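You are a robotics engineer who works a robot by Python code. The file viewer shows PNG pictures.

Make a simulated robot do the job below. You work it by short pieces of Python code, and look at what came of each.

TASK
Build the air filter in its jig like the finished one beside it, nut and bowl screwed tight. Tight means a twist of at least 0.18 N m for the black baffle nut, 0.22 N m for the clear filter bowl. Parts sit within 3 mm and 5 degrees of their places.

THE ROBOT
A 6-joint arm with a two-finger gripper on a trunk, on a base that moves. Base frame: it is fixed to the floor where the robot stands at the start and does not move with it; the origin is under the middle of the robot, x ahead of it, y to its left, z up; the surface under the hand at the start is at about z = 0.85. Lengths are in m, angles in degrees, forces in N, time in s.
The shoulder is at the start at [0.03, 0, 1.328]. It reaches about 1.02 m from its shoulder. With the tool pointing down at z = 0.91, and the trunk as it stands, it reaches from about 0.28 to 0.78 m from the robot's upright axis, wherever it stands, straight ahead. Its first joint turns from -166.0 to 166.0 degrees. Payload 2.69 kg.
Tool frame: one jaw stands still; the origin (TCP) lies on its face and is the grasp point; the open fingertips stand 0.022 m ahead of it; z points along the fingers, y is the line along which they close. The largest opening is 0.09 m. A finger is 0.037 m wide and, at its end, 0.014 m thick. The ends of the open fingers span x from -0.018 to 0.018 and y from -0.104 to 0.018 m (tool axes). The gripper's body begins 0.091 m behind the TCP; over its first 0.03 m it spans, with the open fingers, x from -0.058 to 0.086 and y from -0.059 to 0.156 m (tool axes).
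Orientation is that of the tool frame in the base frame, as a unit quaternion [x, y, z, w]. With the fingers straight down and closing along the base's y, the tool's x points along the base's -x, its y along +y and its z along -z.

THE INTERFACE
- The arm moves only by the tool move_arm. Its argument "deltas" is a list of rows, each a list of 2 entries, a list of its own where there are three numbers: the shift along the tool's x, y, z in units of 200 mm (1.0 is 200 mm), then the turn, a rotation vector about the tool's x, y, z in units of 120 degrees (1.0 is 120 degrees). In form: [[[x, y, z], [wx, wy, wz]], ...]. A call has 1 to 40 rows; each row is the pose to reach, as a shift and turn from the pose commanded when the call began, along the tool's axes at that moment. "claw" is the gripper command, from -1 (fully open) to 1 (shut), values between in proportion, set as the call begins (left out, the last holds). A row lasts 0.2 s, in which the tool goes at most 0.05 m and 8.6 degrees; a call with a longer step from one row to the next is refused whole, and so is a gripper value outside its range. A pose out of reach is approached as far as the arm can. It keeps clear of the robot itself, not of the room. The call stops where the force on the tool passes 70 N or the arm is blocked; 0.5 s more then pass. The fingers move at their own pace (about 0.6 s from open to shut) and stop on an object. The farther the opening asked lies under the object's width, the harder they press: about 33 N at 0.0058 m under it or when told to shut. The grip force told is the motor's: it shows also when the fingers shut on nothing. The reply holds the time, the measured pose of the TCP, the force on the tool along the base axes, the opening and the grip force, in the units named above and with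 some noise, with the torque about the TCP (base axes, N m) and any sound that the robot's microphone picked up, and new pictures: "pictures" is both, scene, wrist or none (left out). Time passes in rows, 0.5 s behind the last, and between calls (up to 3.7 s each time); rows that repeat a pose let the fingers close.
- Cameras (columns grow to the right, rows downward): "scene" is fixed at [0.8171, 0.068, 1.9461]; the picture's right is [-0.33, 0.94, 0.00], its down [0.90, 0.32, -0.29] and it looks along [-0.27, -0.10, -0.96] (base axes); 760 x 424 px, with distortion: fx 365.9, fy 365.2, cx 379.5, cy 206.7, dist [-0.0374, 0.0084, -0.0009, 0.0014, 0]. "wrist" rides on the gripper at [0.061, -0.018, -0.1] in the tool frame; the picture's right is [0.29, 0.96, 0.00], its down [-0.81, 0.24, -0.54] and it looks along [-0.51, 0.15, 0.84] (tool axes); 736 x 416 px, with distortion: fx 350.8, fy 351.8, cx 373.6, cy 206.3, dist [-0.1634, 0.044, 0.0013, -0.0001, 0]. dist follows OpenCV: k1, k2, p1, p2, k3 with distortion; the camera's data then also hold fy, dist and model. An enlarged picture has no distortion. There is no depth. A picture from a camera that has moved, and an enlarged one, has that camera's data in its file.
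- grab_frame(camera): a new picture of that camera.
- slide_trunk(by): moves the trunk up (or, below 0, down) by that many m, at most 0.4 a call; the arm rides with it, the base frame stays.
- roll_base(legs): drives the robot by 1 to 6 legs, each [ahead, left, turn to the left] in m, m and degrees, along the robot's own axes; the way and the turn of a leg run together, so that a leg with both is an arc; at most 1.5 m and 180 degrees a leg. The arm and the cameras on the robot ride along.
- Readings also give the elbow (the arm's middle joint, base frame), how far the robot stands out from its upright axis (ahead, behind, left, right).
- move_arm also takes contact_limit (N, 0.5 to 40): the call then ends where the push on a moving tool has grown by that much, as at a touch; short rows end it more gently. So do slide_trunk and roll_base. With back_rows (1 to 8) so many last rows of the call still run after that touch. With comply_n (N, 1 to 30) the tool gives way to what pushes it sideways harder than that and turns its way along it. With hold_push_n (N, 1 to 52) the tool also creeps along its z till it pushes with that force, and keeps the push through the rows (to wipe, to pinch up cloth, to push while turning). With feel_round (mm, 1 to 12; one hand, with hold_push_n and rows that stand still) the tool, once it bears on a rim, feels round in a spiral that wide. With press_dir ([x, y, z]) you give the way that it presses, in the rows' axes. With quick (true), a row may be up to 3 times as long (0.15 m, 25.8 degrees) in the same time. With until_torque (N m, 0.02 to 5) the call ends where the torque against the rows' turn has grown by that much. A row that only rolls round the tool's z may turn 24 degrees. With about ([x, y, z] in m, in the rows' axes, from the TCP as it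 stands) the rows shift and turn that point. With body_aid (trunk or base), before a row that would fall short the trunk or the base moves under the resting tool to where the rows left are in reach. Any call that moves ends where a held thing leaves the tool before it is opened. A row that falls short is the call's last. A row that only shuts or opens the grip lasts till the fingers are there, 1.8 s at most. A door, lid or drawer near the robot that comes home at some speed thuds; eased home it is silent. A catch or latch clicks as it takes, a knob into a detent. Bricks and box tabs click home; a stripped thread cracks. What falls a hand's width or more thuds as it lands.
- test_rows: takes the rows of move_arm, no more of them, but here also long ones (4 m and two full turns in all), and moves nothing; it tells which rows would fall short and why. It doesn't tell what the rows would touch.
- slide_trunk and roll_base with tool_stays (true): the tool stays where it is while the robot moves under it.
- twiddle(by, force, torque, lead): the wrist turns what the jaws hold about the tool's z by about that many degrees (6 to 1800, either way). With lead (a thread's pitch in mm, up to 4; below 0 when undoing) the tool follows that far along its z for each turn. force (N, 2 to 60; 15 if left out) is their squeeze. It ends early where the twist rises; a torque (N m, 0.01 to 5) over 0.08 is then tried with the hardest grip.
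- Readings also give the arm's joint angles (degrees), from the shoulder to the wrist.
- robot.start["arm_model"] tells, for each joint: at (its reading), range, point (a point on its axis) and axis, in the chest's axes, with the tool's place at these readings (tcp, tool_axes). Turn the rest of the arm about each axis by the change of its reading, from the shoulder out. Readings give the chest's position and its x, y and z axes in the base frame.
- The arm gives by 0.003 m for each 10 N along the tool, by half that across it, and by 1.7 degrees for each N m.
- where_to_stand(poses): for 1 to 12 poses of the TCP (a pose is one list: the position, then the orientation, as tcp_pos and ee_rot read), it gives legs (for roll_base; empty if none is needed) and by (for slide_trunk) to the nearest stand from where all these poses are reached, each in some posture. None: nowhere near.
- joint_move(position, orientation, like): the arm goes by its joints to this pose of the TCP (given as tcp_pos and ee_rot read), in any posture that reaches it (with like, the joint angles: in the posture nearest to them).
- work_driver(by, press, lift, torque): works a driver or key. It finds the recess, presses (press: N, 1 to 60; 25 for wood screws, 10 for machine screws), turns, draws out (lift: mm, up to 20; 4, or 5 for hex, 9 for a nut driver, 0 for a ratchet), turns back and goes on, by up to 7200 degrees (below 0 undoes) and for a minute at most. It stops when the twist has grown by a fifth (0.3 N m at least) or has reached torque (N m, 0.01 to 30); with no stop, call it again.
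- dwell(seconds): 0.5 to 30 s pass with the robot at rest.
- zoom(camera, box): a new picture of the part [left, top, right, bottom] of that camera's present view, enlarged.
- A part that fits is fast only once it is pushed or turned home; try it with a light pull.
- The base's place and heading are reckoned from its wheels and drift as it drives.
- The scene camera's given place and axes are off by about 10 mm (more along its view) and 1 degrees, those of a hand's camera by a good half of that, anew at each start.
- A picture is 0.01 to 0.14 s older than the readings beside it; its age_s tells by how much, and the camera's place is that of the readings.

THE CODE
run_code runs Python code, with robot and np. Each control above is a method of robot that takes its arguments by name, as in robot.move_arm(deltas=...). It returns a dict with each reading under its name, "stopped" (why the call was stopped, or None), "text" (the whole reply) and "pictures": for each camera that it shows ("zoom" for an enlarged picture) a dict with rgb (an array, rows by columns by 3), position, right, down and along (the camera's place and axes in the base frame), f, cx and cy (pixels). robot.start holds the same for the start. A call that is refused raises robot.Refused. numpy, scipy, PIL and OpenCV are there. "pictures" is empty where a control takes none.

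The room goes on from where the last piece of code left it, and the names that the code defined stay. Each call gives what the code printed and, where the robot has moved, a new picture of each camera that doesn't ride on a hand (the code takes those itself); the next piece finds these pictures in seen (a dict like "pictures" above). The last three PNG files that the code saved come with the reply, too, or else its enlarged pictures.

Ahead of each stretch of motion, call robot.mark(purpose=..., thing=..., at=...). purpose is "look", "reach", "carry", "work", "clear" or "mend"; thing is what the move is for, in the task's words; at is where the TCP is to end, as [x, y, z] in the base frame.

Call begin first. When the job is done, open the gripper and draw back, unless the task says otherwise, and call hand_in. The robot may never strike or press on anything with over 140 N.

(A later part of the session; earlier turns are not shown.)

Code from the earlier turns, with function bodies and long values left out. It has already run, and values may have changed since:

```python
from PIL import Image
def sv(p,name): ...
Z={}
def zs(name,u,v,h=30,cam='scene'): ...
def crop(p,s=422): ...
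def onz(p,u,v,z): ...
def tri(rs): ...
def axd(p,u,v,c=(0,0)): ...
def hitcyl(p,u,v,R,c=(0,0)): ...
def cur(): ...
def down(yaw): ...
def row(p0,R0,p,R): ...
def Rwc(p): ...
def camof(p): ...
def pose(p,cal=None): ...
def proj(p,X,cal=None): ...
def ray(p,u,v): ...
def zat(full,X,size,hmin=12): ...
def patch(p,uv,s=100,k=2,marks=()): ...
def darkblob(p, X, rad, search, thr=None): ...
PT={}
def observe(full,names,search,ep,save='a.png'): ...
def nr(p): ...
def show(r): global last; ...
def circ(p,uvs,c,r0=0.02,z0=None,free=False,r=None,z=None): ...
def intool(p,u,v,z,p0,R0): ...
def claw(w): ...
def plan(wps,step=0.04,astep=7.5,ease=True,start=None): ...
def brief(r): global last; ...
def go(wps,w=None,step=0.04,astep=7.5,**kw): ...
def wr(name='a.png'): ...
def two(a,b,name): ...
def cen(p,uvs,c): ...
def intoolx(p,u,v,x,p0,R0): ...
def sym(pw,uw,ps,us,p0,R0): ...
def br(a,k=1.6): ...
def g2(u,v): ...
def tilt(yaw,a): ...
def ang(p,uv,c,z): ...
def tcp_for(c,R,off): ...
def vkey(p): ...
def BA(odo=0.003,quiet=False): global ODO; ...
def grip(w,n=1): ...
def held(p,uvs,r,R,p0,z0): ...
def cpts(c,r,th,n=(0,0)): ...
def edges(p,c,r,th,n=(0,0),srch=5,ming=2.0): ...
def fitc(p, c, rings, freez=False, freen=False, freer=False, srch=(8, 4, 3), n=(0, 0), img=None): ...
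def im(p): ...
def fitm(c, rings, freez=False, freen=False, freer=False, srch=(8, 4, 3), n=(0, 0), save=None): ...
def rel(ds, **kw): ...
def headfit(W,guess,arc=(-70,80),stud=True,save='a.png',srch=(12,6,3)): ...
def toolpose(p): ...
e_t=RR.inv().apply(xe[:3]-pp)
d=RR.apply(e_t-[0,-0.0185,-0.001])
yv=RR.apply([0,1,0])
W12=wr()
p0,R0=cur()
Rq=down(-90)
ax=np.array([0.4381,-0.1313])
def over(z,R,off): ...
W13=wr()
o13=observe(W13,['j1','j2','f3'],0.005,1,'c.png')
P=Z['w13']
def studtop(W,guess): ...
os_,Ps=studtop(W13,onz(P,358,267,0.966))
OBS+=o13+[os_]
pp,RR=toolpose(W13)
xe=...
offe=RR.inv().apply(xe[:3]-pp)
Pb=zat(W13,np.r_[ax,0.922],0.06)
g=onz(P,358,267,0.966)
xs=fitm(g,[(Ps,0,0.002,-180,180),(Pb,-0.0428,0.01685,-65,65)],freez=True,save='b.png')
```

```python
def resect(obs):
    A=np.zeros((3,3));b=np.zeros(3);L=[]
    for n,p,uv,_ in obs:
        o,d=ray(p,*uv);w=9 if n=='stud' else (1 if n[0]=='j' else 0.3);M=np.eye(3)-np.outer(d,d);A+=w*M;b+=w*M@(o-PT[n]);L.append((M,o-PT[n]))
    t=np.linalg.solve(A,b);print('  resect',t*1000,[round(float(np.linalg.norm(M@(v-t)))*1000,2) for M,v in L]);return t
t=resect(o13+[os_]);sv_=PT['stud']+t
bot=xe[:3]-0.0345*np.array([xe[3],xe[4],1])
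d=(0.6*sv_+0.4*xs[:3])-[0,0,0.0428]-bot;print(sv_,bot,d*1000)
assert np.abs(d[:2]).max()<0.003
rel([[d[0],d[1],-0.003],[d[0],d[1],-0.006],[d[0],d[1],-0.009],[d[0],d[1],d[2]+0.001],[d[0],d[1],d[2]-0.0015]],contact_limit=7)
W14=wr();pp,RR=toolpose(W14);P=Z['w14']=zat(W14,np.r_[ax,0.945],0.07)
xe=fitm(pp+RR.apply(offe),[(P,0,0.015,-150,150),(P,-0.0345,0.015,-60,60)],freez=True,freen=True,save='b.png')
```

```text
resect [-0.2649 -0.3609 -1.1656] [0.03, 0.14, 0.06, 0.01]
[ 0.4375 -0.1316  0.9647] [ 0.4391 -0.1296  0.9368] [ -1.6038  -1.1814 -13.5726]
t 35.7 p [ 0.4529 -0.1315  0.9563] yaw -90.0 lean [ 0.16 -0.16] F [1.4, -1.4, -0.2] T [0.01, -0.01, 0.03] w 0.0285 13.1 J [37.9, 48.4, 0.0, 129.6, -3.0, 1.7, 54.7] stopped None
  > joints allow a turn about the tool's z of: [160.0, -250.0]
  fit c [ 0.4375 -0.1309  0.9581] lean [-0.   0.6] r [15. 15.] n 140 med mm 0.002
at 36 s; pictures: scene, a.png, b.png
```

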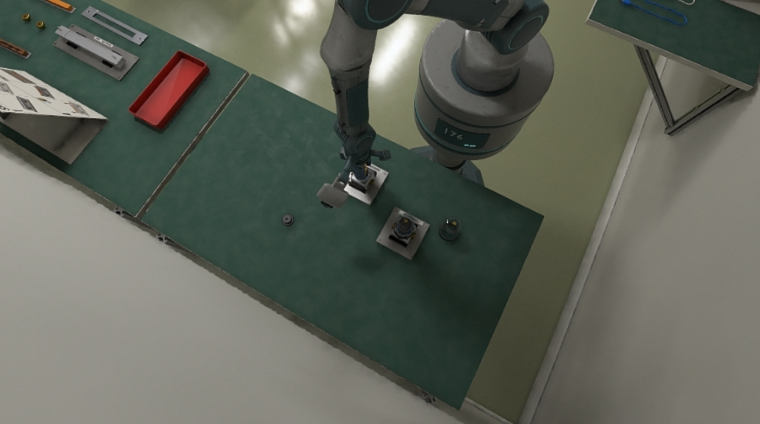

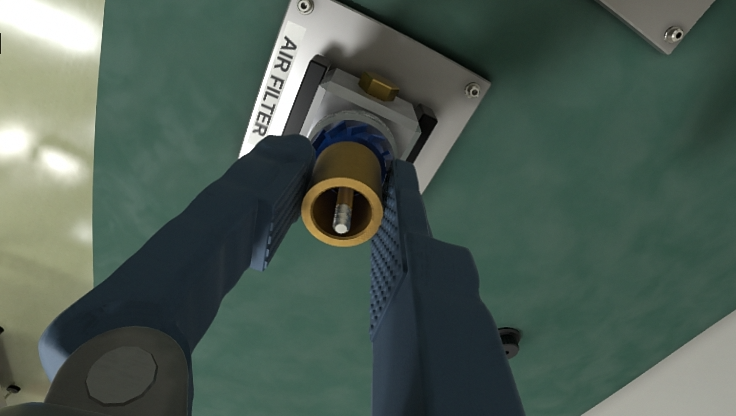

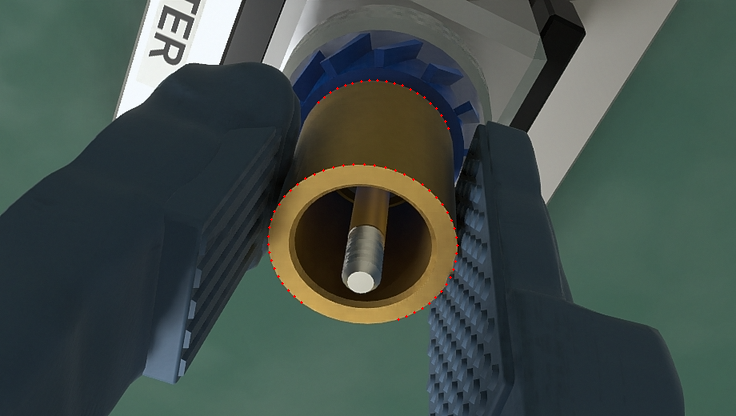

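```python
o14=observe(W14,['j1','j2','f3'],0.005,1,'c.png')
os_,Ps=studtop(W14,onz(P,361,282,0.966));t=resect(o14+[os_]);OBS+=o14+[os_]
gap=xe[2]-0.0345-(PT['stud'][2]+t[2]-0.0428);print('gap',gap*1000,(PT['stud']+t-xe[:3])*1000)
rel([[0,0,-max(gap,0)-0.0003],[0,0,-max(gap,0)-0.0015]],contact_limit=4)
W15=wr();pp,RR=toolpose(W15);P=Z['w15']=zat(W15,np.r_[ax,0.945],0.07)
xe=fitm(pp+RR.apply(offe),[(P,0,0.015,-150,150),(P,-0.0345,0.015,-60,60)],freez=True,freen=True,save='b.png')
Pm=Z['w12mf'];pq,Rr=toolpose(Pm)
def g3(u,v): return (u/2+160,v/2)
print('pad top',sym(Pm,g3(333,447),Pm,g3(272,808),pq,Rr)[0],'round',sym(Pm,g3(560,150),Pm,g3(465,533),pq,Rr)[0])
for uv in [(450,55),(520,85),(545,120),(560,150),(305,58),(503,209)]: print(uv,intoolx(Pm,*g3(*uv),0.0125,pq,Rr),intoolx(Pm,*g3(*uv),0.0145,pq,Rr))
```

```text
j1 off mm [0.17 0.93] resp 71 rad 1.61
j2 off mm [0.1  0.56] resp 51 rad 1.58
f3 off mm [0.06 0.3 ] resp 69 rad 1.82
  fit c [ 0.438  -0.1318  0.966 ] lean [-0.  0.] r [2.] n 120 med mm 0.002
  resect [ 0.2367 -0.5405  0.0747] [0.21, 0.11, 0.33, 0.02]
gap 0.47135056269420605 [ 0.5219 -0.8565  7.8286]
t 36.6 p [ 0.4511 -0.1315  0.9543] yaw -89.84 lean [ 0.24 -0.24] F [2.5, -2.0, 0.7] T [-0.04, -0.07, 0.03] w 0.0285 12.3 J [38.0, 48.6, 0.0, 129.6, -3.2, 1.2, 54.7] stopped None
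  > joints allow a turn about the tool's z of: [160.0, -250.0]
  fit c [ 0.4365 -0.1309  0.9564] lean [-0.1  0.6] r [15. 15.] n 140 med mm 0.002
pad top (array([ 0.0132, -0.036 , -0.0253]), [0.0, 0.0]) round (array([ 0.0166, -0.0302,  0.0106]), [0.0004, 0.0004])
(450, 55) [ 0.0125 -0.0407  0.0312] [ 0.0145 -0.0402  0.0264]
(520, 85) [ 0.0125 -0.0349  0.0291] [ 0.0145 -0.0345  0.0245]
(545, 120) [ 0.0125 -0.0322  0.024 ] [ 0.0145 -0.0319  0.0195]
(560, 150) [ 0.0125 -0.0304  0.0195] [ 0.0145 -0.0301  0.0152]
(305, 58) [ 0.0125 -0.0499  0.0234] [ 0.0145 -0.049   0.0189]
(503, 209) [ 0.0125 -0.0326  0.0079] [ 0.0145 -0.0322  0.0039]
at 37 s; pictures: scene, c.png, a.png, b.png
```

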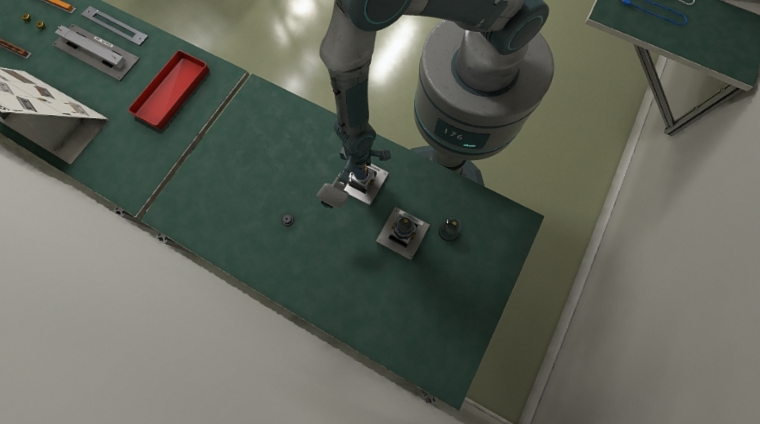

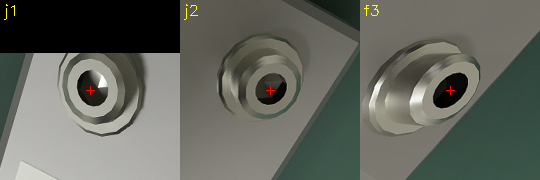

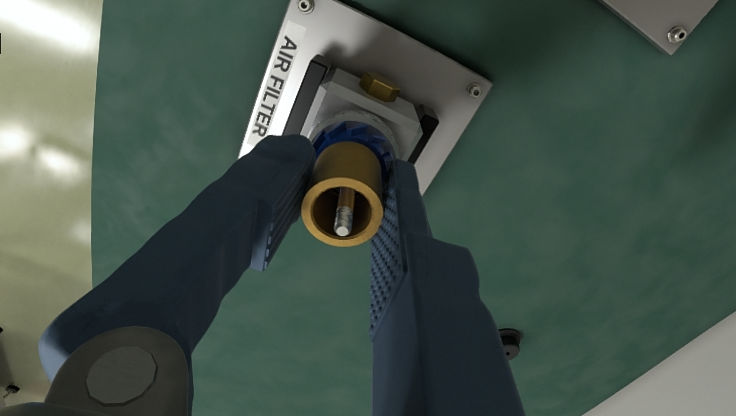

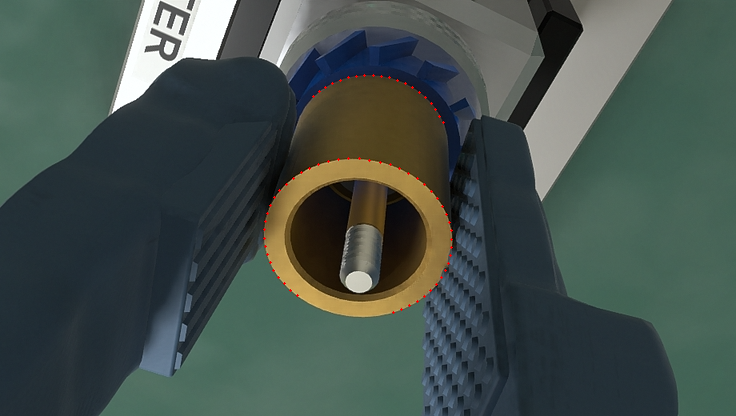

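```python
S=robot.grab_frame(camera='scene')['pictures']['scene']
on=observe(S,['nut'],0.006,1,'c.png')
p0,R0=cur()
robot.mark(purpose='clear',thing='brass filter element',at=list(p0+[0.003,0,0.05]))
rel([[0.001,-0.0005,0.0003]],w=0.039)
Rn=down(-70);cn=PT['nut'].copy()
pn=tcp_for(cn,Rn,[0,-0.0165,0.0108]);print(pn)
rel([[0.002,0,0.008],[0.002,0,0.03],[0.004,-0.001,0.05]])
W16=wr('c.png');Z['w16']=zat(W16,np.r_[ax,0.945],0.07)
p0,R0=cur()
robot.mark(purpose='reach',thing='black baffle nut',at=list(pn))
go([(p0+[0.06,-0.055,0.0],down(-83)),(pn+[-0.02,0.018,0.065],down(-71)),(pn+[0,0,0.03],Rn)],step=0.035)
W17=wr();Z['w17']=zat(W17,cn-[0,0,0.005],0.06);two(Z['w16'],Z['w17'],'b.png')
```

```text
nut off mm [-0.04  0.  ] resp 67 rad 3.21
t 37.7 p [ 0.4518 -0.132   0.9534] yaw -89.84 lean [ 0.08 -0.08] F [-0.8, -0.6, -0.5] T [-0.02, 0.0, -0.05] w 0.0389 0.2 J [38.1, 48.7, 0.0, 129.3, -3.0, 1.7, 54.4] stopped None
  > joints allow a turn about the tool's z of: [150.0, -240.0]
[ 0.6509 -0.2988  0.8765]
t 38.9 p [ 0.4585 -0.1343  1.0033] yaw -90.0 lean [-0.08 -0.24] F [-0.1, -0.5, 0.0] T [0.02, 0.03, 0.0] w 0.0389 0.0 J [37.8, 41.1, 0.0, 130.6, -0.6, 8.0, 52.3] stopped None
  > joints allow a turn about the tool's z of: [120.0, -230.0]
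t 41.2 p [ 0.6481 -0.2958  0.9087] yaw -69.8 lean [0.29 0.22] F [0.0, 1.3, 0.0] T [0.02, 0.02, 0.0] w 0.0389 0.0 J [38.8, 69.0, 0.0, 76.5, 0.5, 34.2, 30.1] stopped None
  > joints allow a turn about the tool's z of: [140.0, -200.0]
at 41 s; pictures: scene, c.png, a.png, b.png
```

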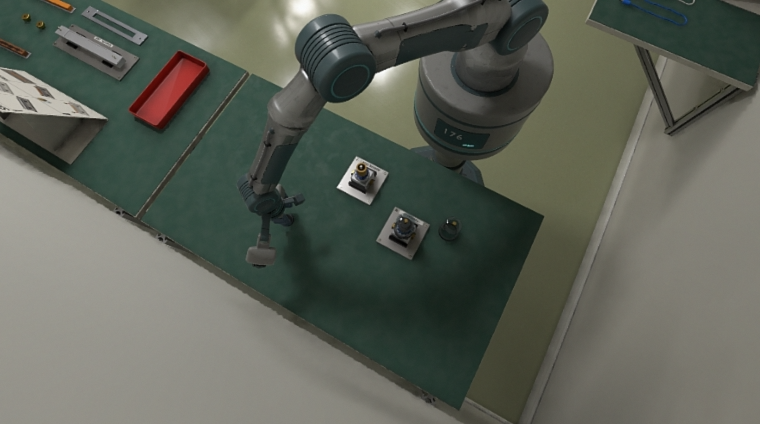

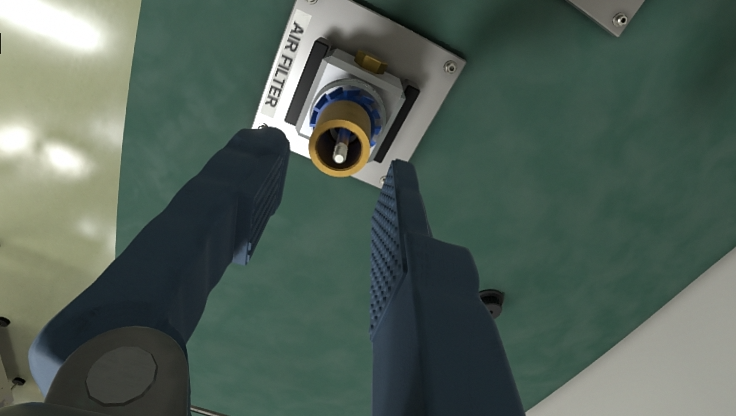

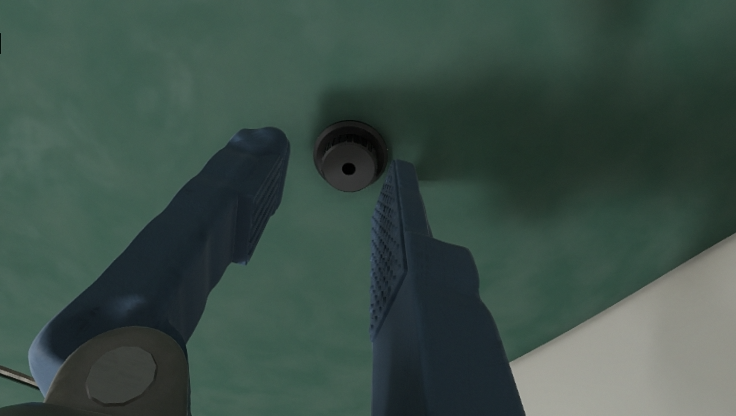

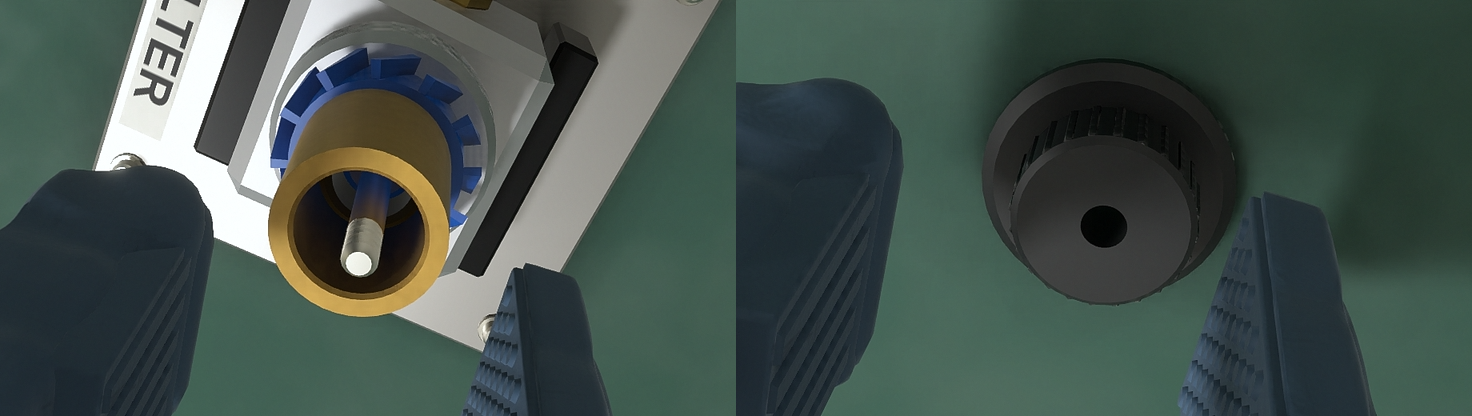

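```python
P=Z['w16']
xe=fitm(onz(P,358,229,0.9575),[(P,0,0.015,-180,180),(P,-0.0345,0.015,-60,60)],freez=True,freen=True)
x,d=axd(P,359,264,xe[:2]);print('stud over element',(x[2]-xe[2])*1000,d*1000)
Pn=zat(S,PT['nut'],0.06) if False else Z['nut']
xn0=fitm(PT['nut'],[(Pn,0,0.0126,-180,180),(Pn,0,0.0032,-180,180)],freer=True,srch=(3,2))
P=Z['w17'];P=dict(P);P['rgb']=br(P['rgb'],2.5)
xn=fitm(onz(P,368,226,0.8657),[(P,0,0.0126,-180,180),(P,0,0.0032,-180,180)],freer=True,srch=(5,3),save='a.png')
c=xn[:3]
print('knurl top',circ(P,[(1103-736,135)],c,r=0.0134),'knurl bottom',circ(P,[(1105-736,107)],c,r=0.0134))
print('flange inner',circ(P,[(1108-736,82),(995-736,170),(1223-736,170)],c,z0=0.854),'flange outer',circ(P,[(1108-736,63),(981-736,175),(1236-736,175)],c,z0=0.852))
pp,RR=toolpose(P);print(RR.inv().apply(c-pp),pp)
S=robot.grab_frame(camera='scene')['pictures']['scene']
Z['s17']=zat(S,cn+[0,0,0.02],0.1);Z['s17j']=zat(S,PT['stud']-[0,0,0.02],0.08);two(Z['s17'],Z['s17j'],'b.png')
fitm(PT['stud']-[0,0,0.0085],[(Z['s17j'],0,0.015,-180,180)],srch=(4,3));fitm(PT['stud'],[(Z['s17j'],0,0.002,-180,180)],srch=(3,2))
```

```text
fit c [ 0.4367 -0.1311  0.9557] lean [-0.   0.1] r [15. 15.] n 159 med mm 0.005
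stud over element 10.8383973061692 1.063303300959574
  fit c [ 0.6354 -0.3044  0.8657] lean [-0.  0.] r [12.49  3.25] n 240 med mm 0.003
  fit c [ 0.6353 -0.3042  0.8657] lean [-0.  0.] r [12.49  3.32] n 224 med mm 0.015
knurl top (array([ 0.0134,  0.8645,  0.6353, -0.3042]), 0.0) knurl bottom (array([ 0.0134,  0.8535,  0.6353, -0.3042]), 0.01)
flange inner (array([ 0.0175,  0.854 ,  0.6353, -0.3042]), 0.35) flange outer (array([ 0.0195,  0.852 ,  0.6353, -0.3042]), 0.07)
[-0.0036 -0.0139  0.0441] [ 0.647  -0.2962  0.9099]
  fit c [ 0.4373 -0.131   0.9574] lean [-0. -0.] r [15.] n 117 med mm 0.04
  fit c [ 0.4376 -0.1316  0.9659] lean [0. 0.] r [2.] n 120 med mm 0.026
at 41 s; pictures: a.png, b.png
```

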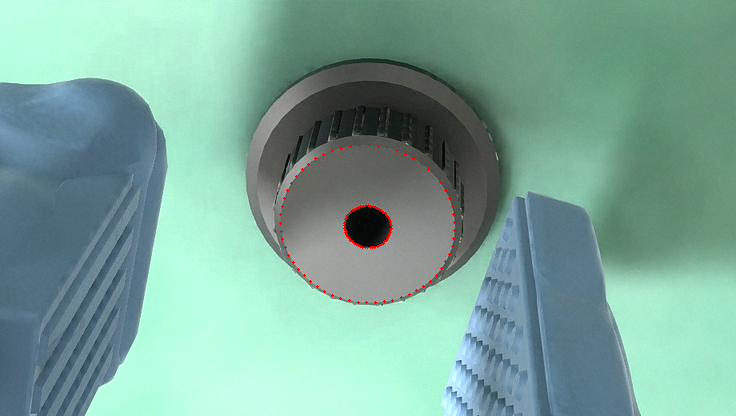

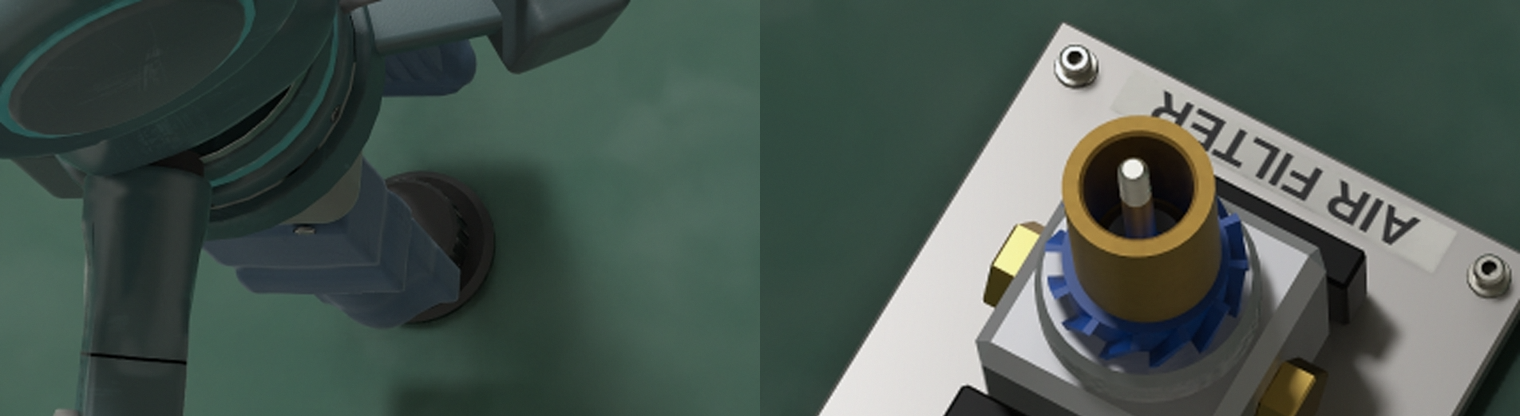

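```python
n_t=RR.inv().apply(c-pp);d=RR.apply(n_t-[0,-0.0165,0.011]);yv=RR.apply([0,1,0]);print(d)
rel([[d[0]*0.8,d[1]*0.8,-0.007],[d[0],d[1],-0.018],[d[0],d[1],-0.027],d-yv*0.0005+[0,0,0.001],d-yv*0.001])
def nutfit(W,off,save='b.png',freen=True,srch=(12,7,4,3)):
    pp,RR=toolpose(W);g=pp+RR.apply(off);P=zat(W,g-[0,0,0.004],0.052);P=dict(P)
    a=np.asarray(P['rgb']);k=float(np.clip(130/np.median(a[180:260,300:330]),1,3));P['rgb']=br(a,k)
    b=darkblob(P,g,0.003,0.004);g=onz(P,*b[0],g[2])
    x=fitm(g,[(P,0,0.0125,-180,180),(P,0,0.0033,-180,180)],freez=True,freen=freen,srch=(4,3),save=save)
    return x,RR.inv().apply(x[:3]-pp),P
W18=wr();xn,n_t,P=nutfit(W18,[0,-0.0155,0.011],freen=False);print(n_t)
```

```text
[ 0.0038 -0.0024 -0.0331]
t 42.3 p [ 0.6527 -0.2995  0.8752] yaw -69.8 lean [0.23 0.12] F [0.8, 0.7, 3.8] T [0.02, 0.0, -0.01] w 0.0389 0.0 J [38.8, 73.7, 0.0, 72.2, 0.5, 33.7, 30.2] stopped None
  > joints allow a turn about the tool's z of: [140.0, -200.0]
  fit c [ 0.6346 -0.3039  0.8661] lean [-0.  0.] r [12.5  3.3] n 223 med mm 0.03
[ 0.001  -0.017   0.0108]
at 42 s; pictures: scene, a.png, b.png
```

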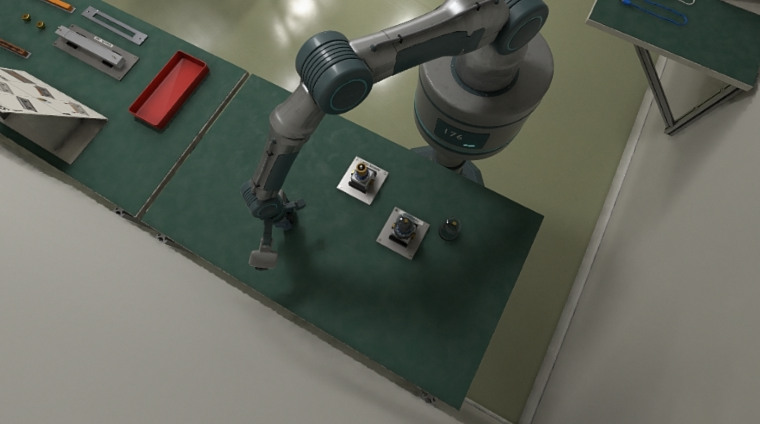

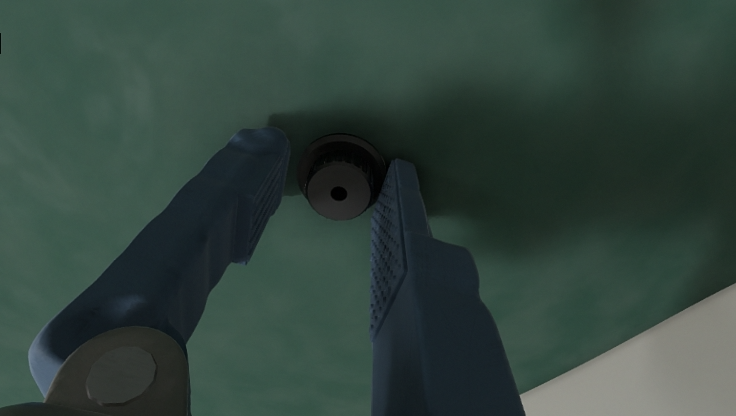

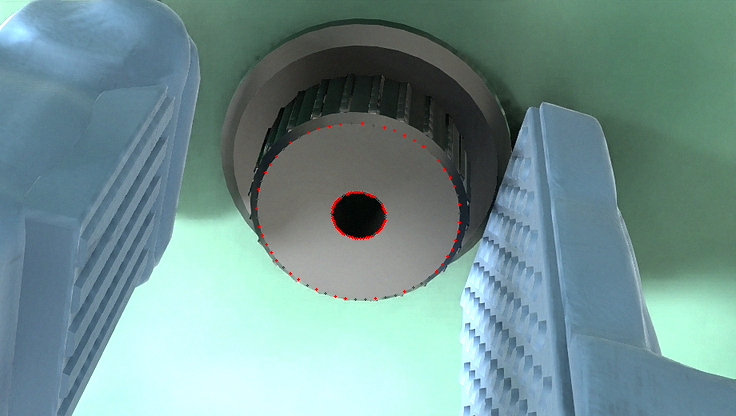

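```python
pp,RR=toolpose(W18)
d=RR.apply([0.001,-0.003,-0.0013])
rel([d*[0.3,0.3,1],d],w=0.0225)
W19=wr();xn,offn,P=nutfit(W19,[0,-0.0135,0.011]);print(offn)
```

```text
t 43.2 p [ 0.6502 -0.2988  0.8768] yaw -69.8 lean [0.32 0.06] F [1.3, -0.9, 2.3] T [-0.04, -0.09, -0.02] w 0.0252 17.4 J [38.9, 73.4, 0.0, 72.8, 0.7, 33.4, 29.8] stopped None
  > joints allow a turn about the tool's z of: [140.0, -200.0]
  fit c [ 0.639  -0.3027  0.8667] lean [2.5 1.3] r [12.5  3.3] n 228 med mm 0.032
[ 0.0009 -0.0126  0.0103]
at 43 s; pictures: scene, a.png, b.png
```

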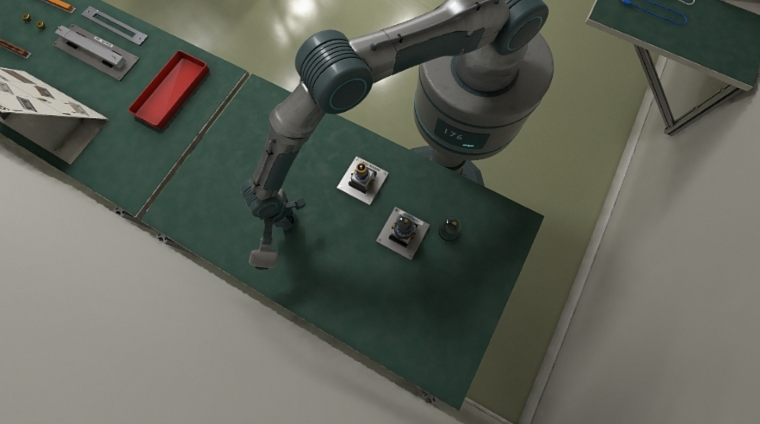

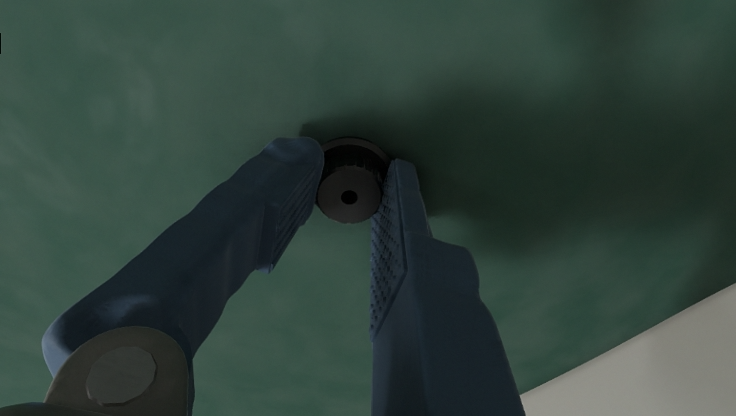

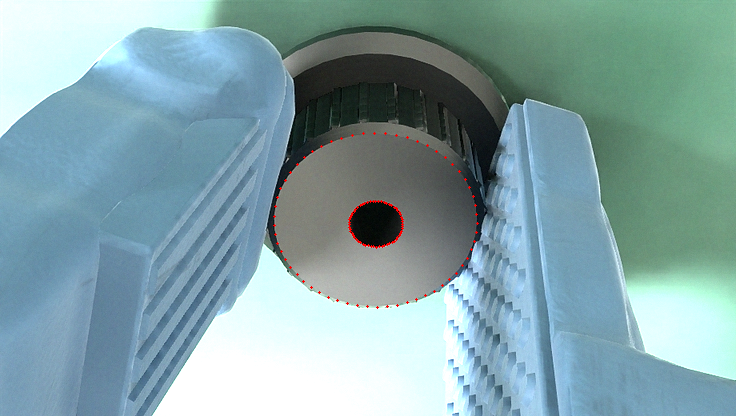

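```python
p0,R0=cur();ax=PT['stud'][:2].copy()
robot.mark(purpose='carry',thing='black baffle nut',at=list(over(0.981,Rn,offn)))
go([(p0+[-0.002,0.002,0.035],Rn),(over(1.012,Rn,offn)+[0.085,-0.075,0],Rn),(over(1.014,Rn,offn)+[0.012,-0.01,0],Rn),(over(0.994,Rn,offn),Rn)],step=0.028)
W20=wr();xn,offn,P=nutfit(W20,offn);print(offn)
o20=observe(W20,['j1','j2','j3','f0','f3'],0.005,1,'c.png')
Z['w20h']=zat(W20,np.r_[ax,0.93],0.07);two(P,Z['w20h'],'b.png')
```

```text
t 46.5 p [ 0.4487 -0.1296  1.0023] yaw -70.3 lean [-0.09  0.07] F [-0.2, -0.1, -0.1] T [-0.02, 0.01, -0.01] w 0.0252 17.3 J [38.0, 40.8, 0.0, 132.2, -0.8, 7.0, 32.6] stopped None
  > joints allow a turn about the tool's z of: [140.0, -210.0]
  fit c [ 0.4356 -0.132   0.9932] lean [3.  1.7] r [12.5  3.3] n 229 med mm 0.036
[ 0.0008 -0.0126  0.0104]
j2 off mm [-0.57 -0.99] resp 57 rad 1.47
j3 none
f0 off mm [-0.56 -1.13] resp 51 rad 1.84
f3 off mm [-0.64 -1.32] resp 69 rad 1.69
at 46 s; pictures: scene, a.png, c.png, b.png
```

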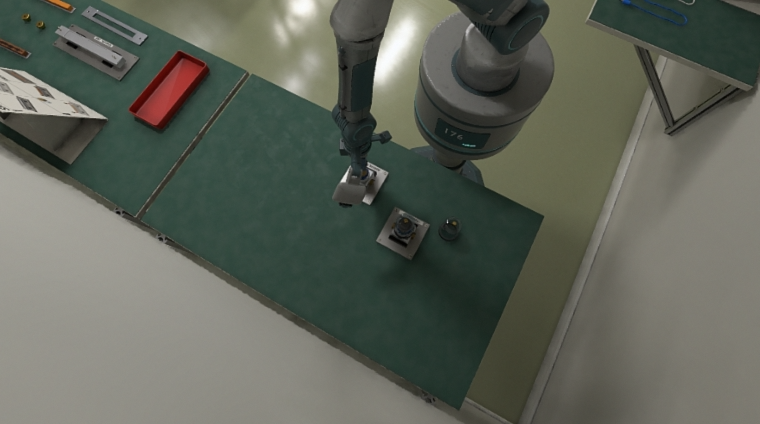

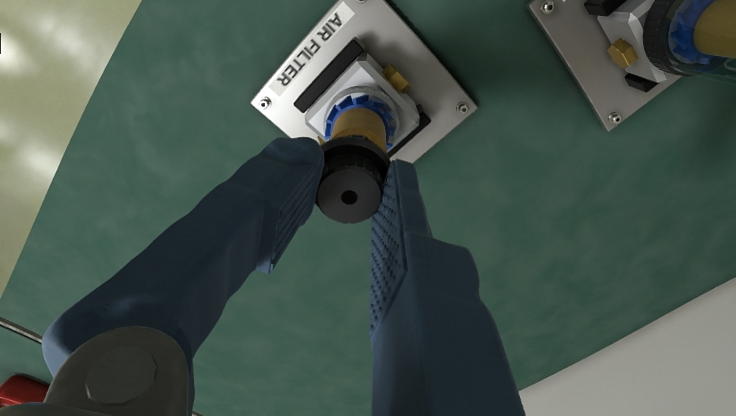

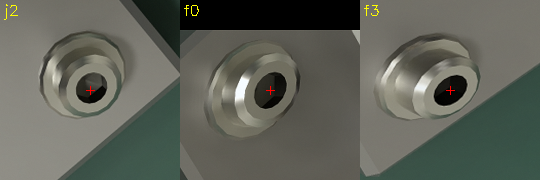

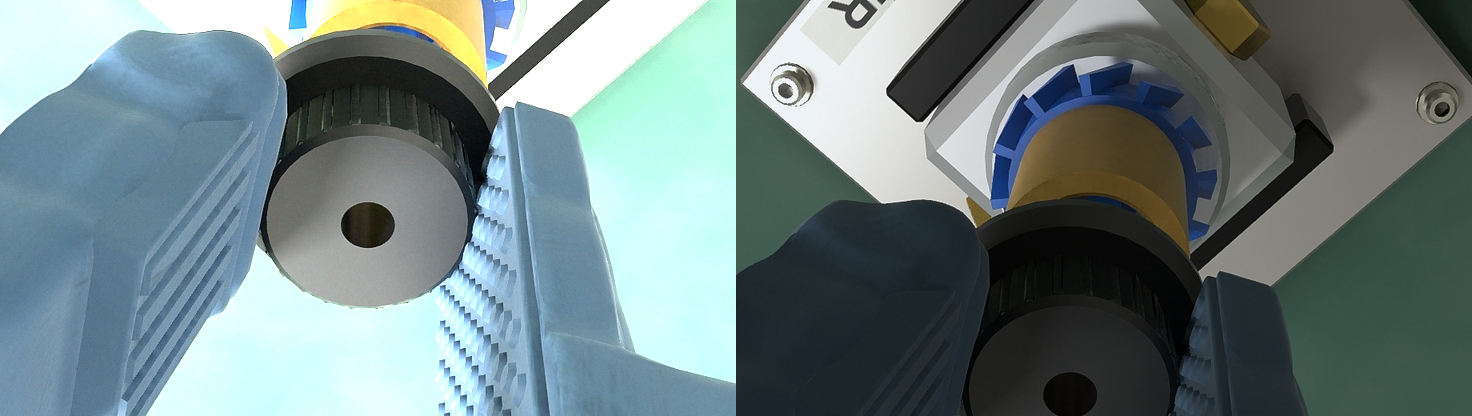

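```python
P17=dict(Z['w17']);P17['rgb']=br(P17['rgb'],2.5)
x17=fitm([0.6353,-0.3042,0.8657],[(P17,0,0.0125,-180,180)],freez=True,freen=True,srch=(3,2))
for dz in(-0.0117,-0.012):
    x17=fitm([0.6353,-0.3042,0.8657],[(P17,0,0.0125,-180,180),(P17,dz,0.0175,-110,110),(P17,dz-0.002,0.0195,-60,60)],freer=True,srch=(2.5,2),save='c.png')
g=xn[:3];P=zat(W20,g-[0,0,0.006],0.045)
def nutrings(P): return [(P,0,0.0125,-180,180),(P,0,0.00325,-180,180),(P,-0.012,x17[6],-40,55),(P,-0.014,x17[7],-35,50)]
xn=fitm(g,nutrings(P),freez=True,freen=True,n=xn[3:5]*0.8,srch=(5,3,2),save='a.png')
o20=observe(W20,['j0','j2','f0','f3'],0.003,1,'b.png')
Ph=zat(W20,np.r_[ax,0.9125],0.055)
xh=fitm(np.r_[ax,PT['stud'][2]-0.0535]+[-0.0005,0.001,0],[(Ph,0,0.02146,-100,100)],srch=(5,3),save='b.png')
xh=fitm(xh[:3],[(Ph,0,0.02146,-100,100)],srch=(3,2),freez=True)
Pj=zat(W20,PT['j0'],0.02);Pj2=zat(W20,PT['j2'],0.02);two(Pj,Pj2,'c.png')
```

```text
fit c [ 0.6355 -0.3045  0.8651] lean [-0.5  0.9] r [12.5] n 97 med mm 0.03
  fit c [ 0.6353 -0.3042  0.8657] lean [ 0. -0.] r [12.47 17.47 19.54] n 228 med mm 0.029
  fit c [ 0.6353 -0.3042  0.8657] lean [-0.  0.] r [12.47 17.45 19.48] n 220 med mm 0.002
  fit c [ 0.4355 -0.1318  0.9937] lean [3.4 1.4] r [12.5   3.25 17.45 19.48] n 262 med mm 0.043
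j0 off mm [-0.4  -1.03] resp 84 rad 1.65
j2 off mm [-0.6  -0.99] resp 56 rad 1.48
f0 off mm [-0.57 -1.13] resp 52 rad 1.84
f3 off mm [-0.61 -1.32] resp 76 rad 1.7
  fit c [ 0.4373 -0.1305  0.9124] lean [-0.  0.] r [21.46] n 29 med mm 0.132
  fit c [ 0.4372 -0.1314  0.9092] lean [-0. -0.] r [21.46] n 46 med mm 0.048
at 46 s; pictures: a.png, b.png, c.png
```

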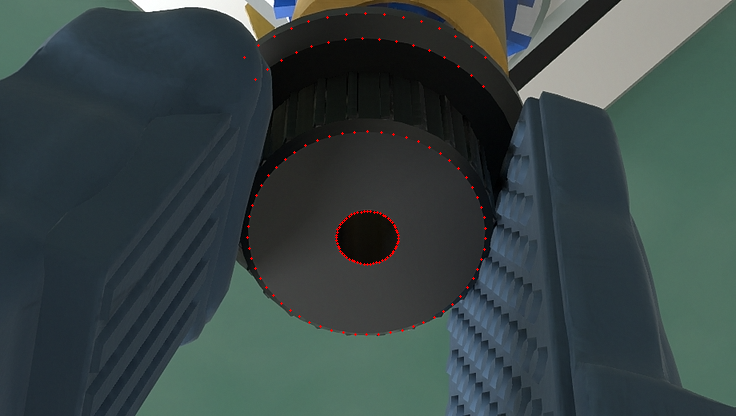

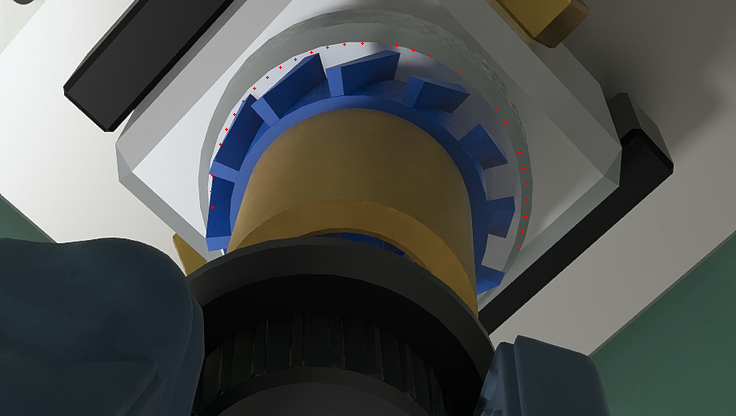

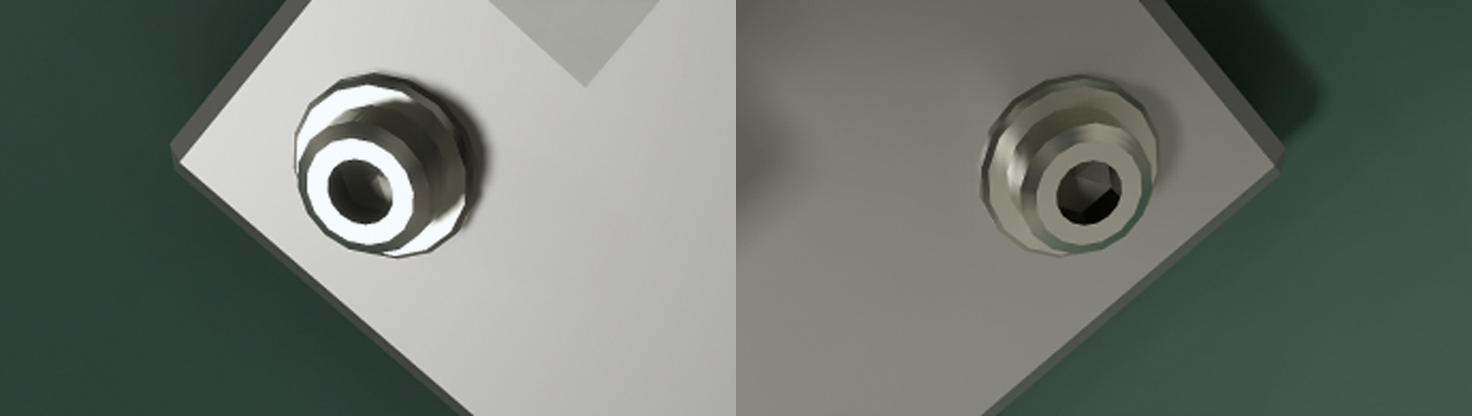

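```python
def screws(W,names):
    out=[]
    for n in names:
        p=zat(W,PT[n],0.02)
        if p is None: continue
        b=darkblob(p,PT[n],0.0015,0.003)
        if b is None or b[1]<30: continue
        import io,contextlib
        with contextlib.redirect_stdout(io.StringIO()):
            x=fitm(onz(p,*b[0],PT[n][2]),[(p,0,0.00157,-180,180)],srch=(7,4,3))
        out.append((n,nr(p),proj(p,x[:3]),1))
    return out
o20=screws(W20,['j0','j2','f0','f3']);print([(o_[0],o_[2]) for o_ in o20])
OBS+=o20
print(np.mean([PT[k] for k in ['j0','j1','j2','j3']],0),PT['stud'])
t=resect(o20);sv_=PT['stud']+t
pp,RR=toolpose(W20)
nax=np.array([xn[3],xn[4],1]);nax/=np.linalg.norm(nax)
bot=xn[:3]-0.0165*nax;bot_t=RR.inv().apply(bot-pp);d=sv_-bot;print(bot_t,d*1000)
rv=np.cross(nax,[0,0,1])*0.9
def relr(ds,rvs,about,**kw):
    R=cur()[1]
    if 'w' in kw: kw['claw']=claw(kw.pop('w'))
    rows=[[list(map(float,R.inv().apply(d)/0.2)),list(map(float,np.degrees(R.inv().apply(r))/120))] for d,r in zip(ds,rvs)]
    return brief(robot.move_arm(deltas=rows,about=list(map(float,about)),**kw))
dd=d+[0,0,0.003]
relr([dd*[0.4,0.4,0.3],dd*[0.8,0.8,0.65],dd],[rv*0.4,rv*0.8,rv],bot_t)
def state(off,n,names=('j0','j2','f0','f3'),save='b.png'):
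    W=wr();pp,RR=toolpose(W);g=pp+RR.apply(off);P=zat(W,g-[0,0,0.006],0.05)
    b=darkblob(P,g,0.003,0.003)
    if b is not None and abs(b[2]-0.003)<0.0006: g=onz(P,*b[0],g[2])
    x=fitm(g,nutrings(P),freez=True,freen=True,n=n,srch=(7,4,3,2),save=save)
    ob_=screws(W,names);t=resect(ob_);a=np.array([x[3],x[4],1])
    d=PT['stud']+t-(x[:3]-0.0165*a);off=RR.inv().apply(x[:3]-pp);print('stud tip - nut bottom, mm',d*1000,'nut top in tool',off)
    return W,x,d,off
W21,xn,d,offn=state(offn,(0.005,0.002))
```

```text
[('j0', array([357.7174, 190.7789])), ('j2', array([350.7758, 195.4391])), ('f0', array([354.7861, 131.3922])), ('f3', array([353.1391, 193.6986]))]
[ 0.4376 -0.1314  0.8637] [ 0.4378 -0.1313  0.9659]
  resect [-0.9352  0.4361 -0.7395] [0.04, 0.05, 0.14, 0.18]
[ 0.001  -0.0137  0.0264] [  2.3888   1.368  -12.1014]
t 48.0 p [ 0.4516 -0.1287  0.995 ] yaw -70.38 lean [2.89 1.32] F [-0.5, 0.5, -0.5] T [-0.01, -0.01, -0.04] w 0.0252 17.7 J [39.6, 41.9, 0.0, 132.6, 35.6, 4.9, -5.2] stopped None
  > joints allow a turn about the tool's z of: [180.0, -170.0]
  fit c [ 0.4386 -0.1324  0.9863] lean [0.4 0.1] r [12.5   3.25 17.45 19.48] n 269 med mm 0.047
  resect [-0.4026 -0.7789  0.1896] [0.04, 0.03, 0.24]
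stud tip - nut bottom, mm [-1.1076  0.3717 -3.718 ] nut top in tool [ 0.0011 -0.0127  0.0099]
at 48 s; pictures: scene, a.png, b.png
```

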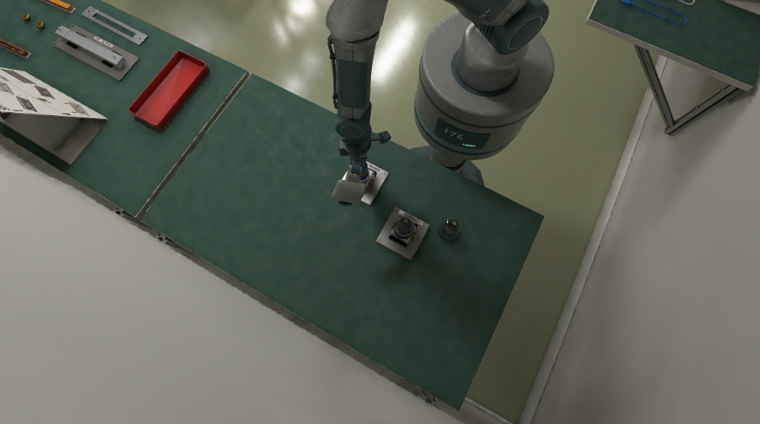

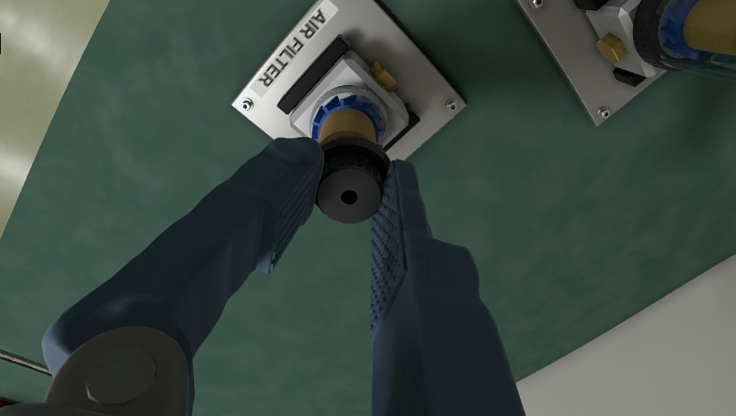

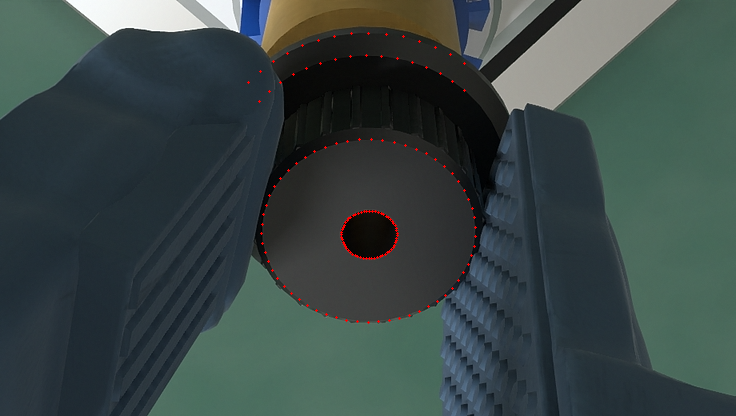

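```python
dx,dy=d[0],d[1]
rel([[dx,dy,-0.002],[dx,dy,-0.004],[dx,dy,-0.006],[dx,dy,-0.008],[dx,dy,-0.010],[dx,dy,-0.012]],contact_limit=3.5)
W22,xn,d,offn=state(offn,xn[3:5])
```

```text
t 49.7 p [ 0.4496 -0.1275  0.9864] yaw -70.37 lean [2.92 1.16] F [-2.9, -1.9, 0.2] T [-0.06, 0.05, 0.04] w 0.0252 16.4 J [39.5, 43.4, 0.0, 132.5, 46.6, 3.8, -16.2] stopped stopped in row 6: the force on the tool changed by as much as was asked; the commanded pose now lies on the row's line, as far along as the tool got
  > joints allow a turn about the tool's z of: [200.0, -170.0]
  > stopped in row 6: the force on the tool changed by as much as was asked; the commanded pose now lies on the row's line, as far along as the tool got
  fit c [ 0.4366 -0.1297  0.9787] lean [ 0.2 -0.6] r [12.5   3.25 17.45 19.48] n 204 med mm 0.027
  resect [ 0.0387  0.0549 -0.3218] [0.2, 0.11, 0.25, 0.15]
stud tip - nut bottom, mm [ 1.3469 -1.7167  3.3273] nut top in tool [ 0.0024 -0.013   0.0074]
at 50 s; pictures: scene, a.png, b.png
```

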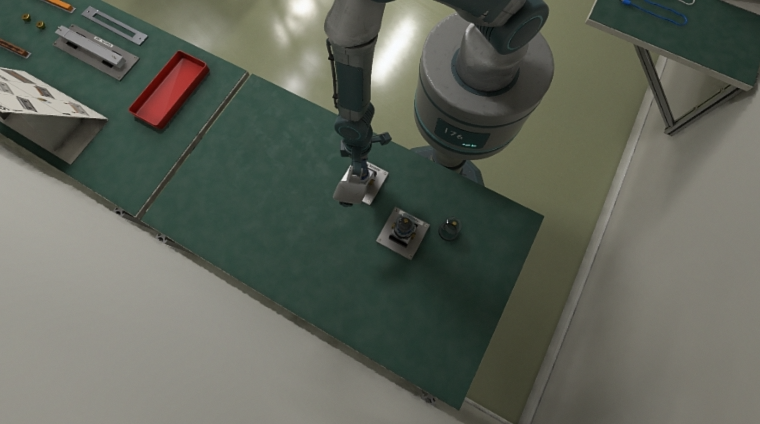

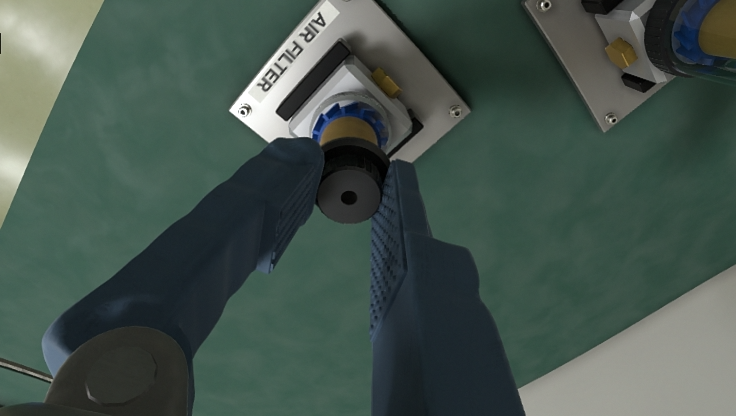

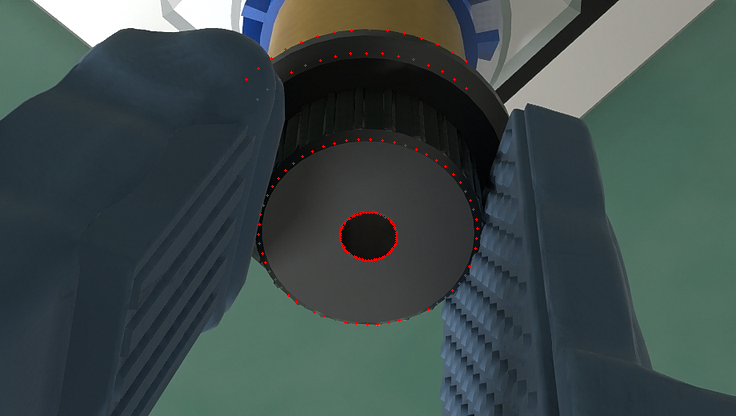

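```python
offn=np.array([0.001,-0.0127,0.0101])
pp,RR=toolpose(W22)
Rt=down(-105);rvT=(Rt*RR.inv()).as_rotvec();print(np.degrees(rvT))
robot.mark(purpose='work',thing='black baffle nut',at=list(over(0.9735,Rt,offn)))
fr=np.array([0.15,0.37,0.6,0.82,1.0])
relr([np.array([-0.0003,-0.0002,0])*f for f in fr],[rvT*f for f in fr],[0.001,-0.0133,0.02],hold_push_n=3,until_torque=0.15)
def state(off,n,names=('j0','j1','j2','j3','f0','f3'),save='b.png'):
    W=wr();pp,RR=toolpose(W);g=pp+RR.apply(off);P=zat(W,g-[0,0,0.006],0.05)
    x=fitm(g,nutrings(P)[:2],n=n,srch=(10,6,3))
    x=fitm(x[:3],nutrings(P)[:2],freez=True,freen=True,n=n,srch=(3,2),save=save)
    ob_=screws(W,names);print([o_[0] for o_ in ob_]);t=resect(ob_);a=np.array([x[3],x[4],1])
    d=PT['stud']+t-(x[:3]-0.0165*a);off=RR.inv().apply(x[:3]-pp);print('stud tip - nut bottom, mm',d*1000,'nut top in tool',off)
    return W,x,d,off
W23,xn,d,off=state(offn,(0,0),names=('j1','j2','f3'))
```

```text
[ -0.3813   3.1081 -34.5778]
t 51.2 p [ 0.4508 -0.1355  0.9858] yaw -104.54 lean [ 0.21 -0.27] F [-1.6, -2.0, 7.4] T [-0.12, -0.18, 0.08] w 0.0252 17.8 J [38.5, 43.7, 0.0, 130.8, -1.4, 5.0, 67.0] stopped None
  > joints allow a turn about the tool's z of: [110.0, -240.0]
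  fit c [ 0.438  -0.1305  0.977 ] lean [-0. -0.] r [12.5   3.25] n 240 med mm 0.088
  fit c [ 0.438  -0.131   0.9762] lean [ 0.2 -0.3] r [12.5   3.25] n 240 med mm 0.053
['j1', 'j2']
  resect [0.3184 0.4286 0.3495] [0.29, 0.29]
stud tip - nut bottom, mm [0.2066 0.1132 6.5496] nut top in tool [ 0.0006 -0.0129  0.011 ]
at 51 s; pictures: scene, a.png, b.png
```

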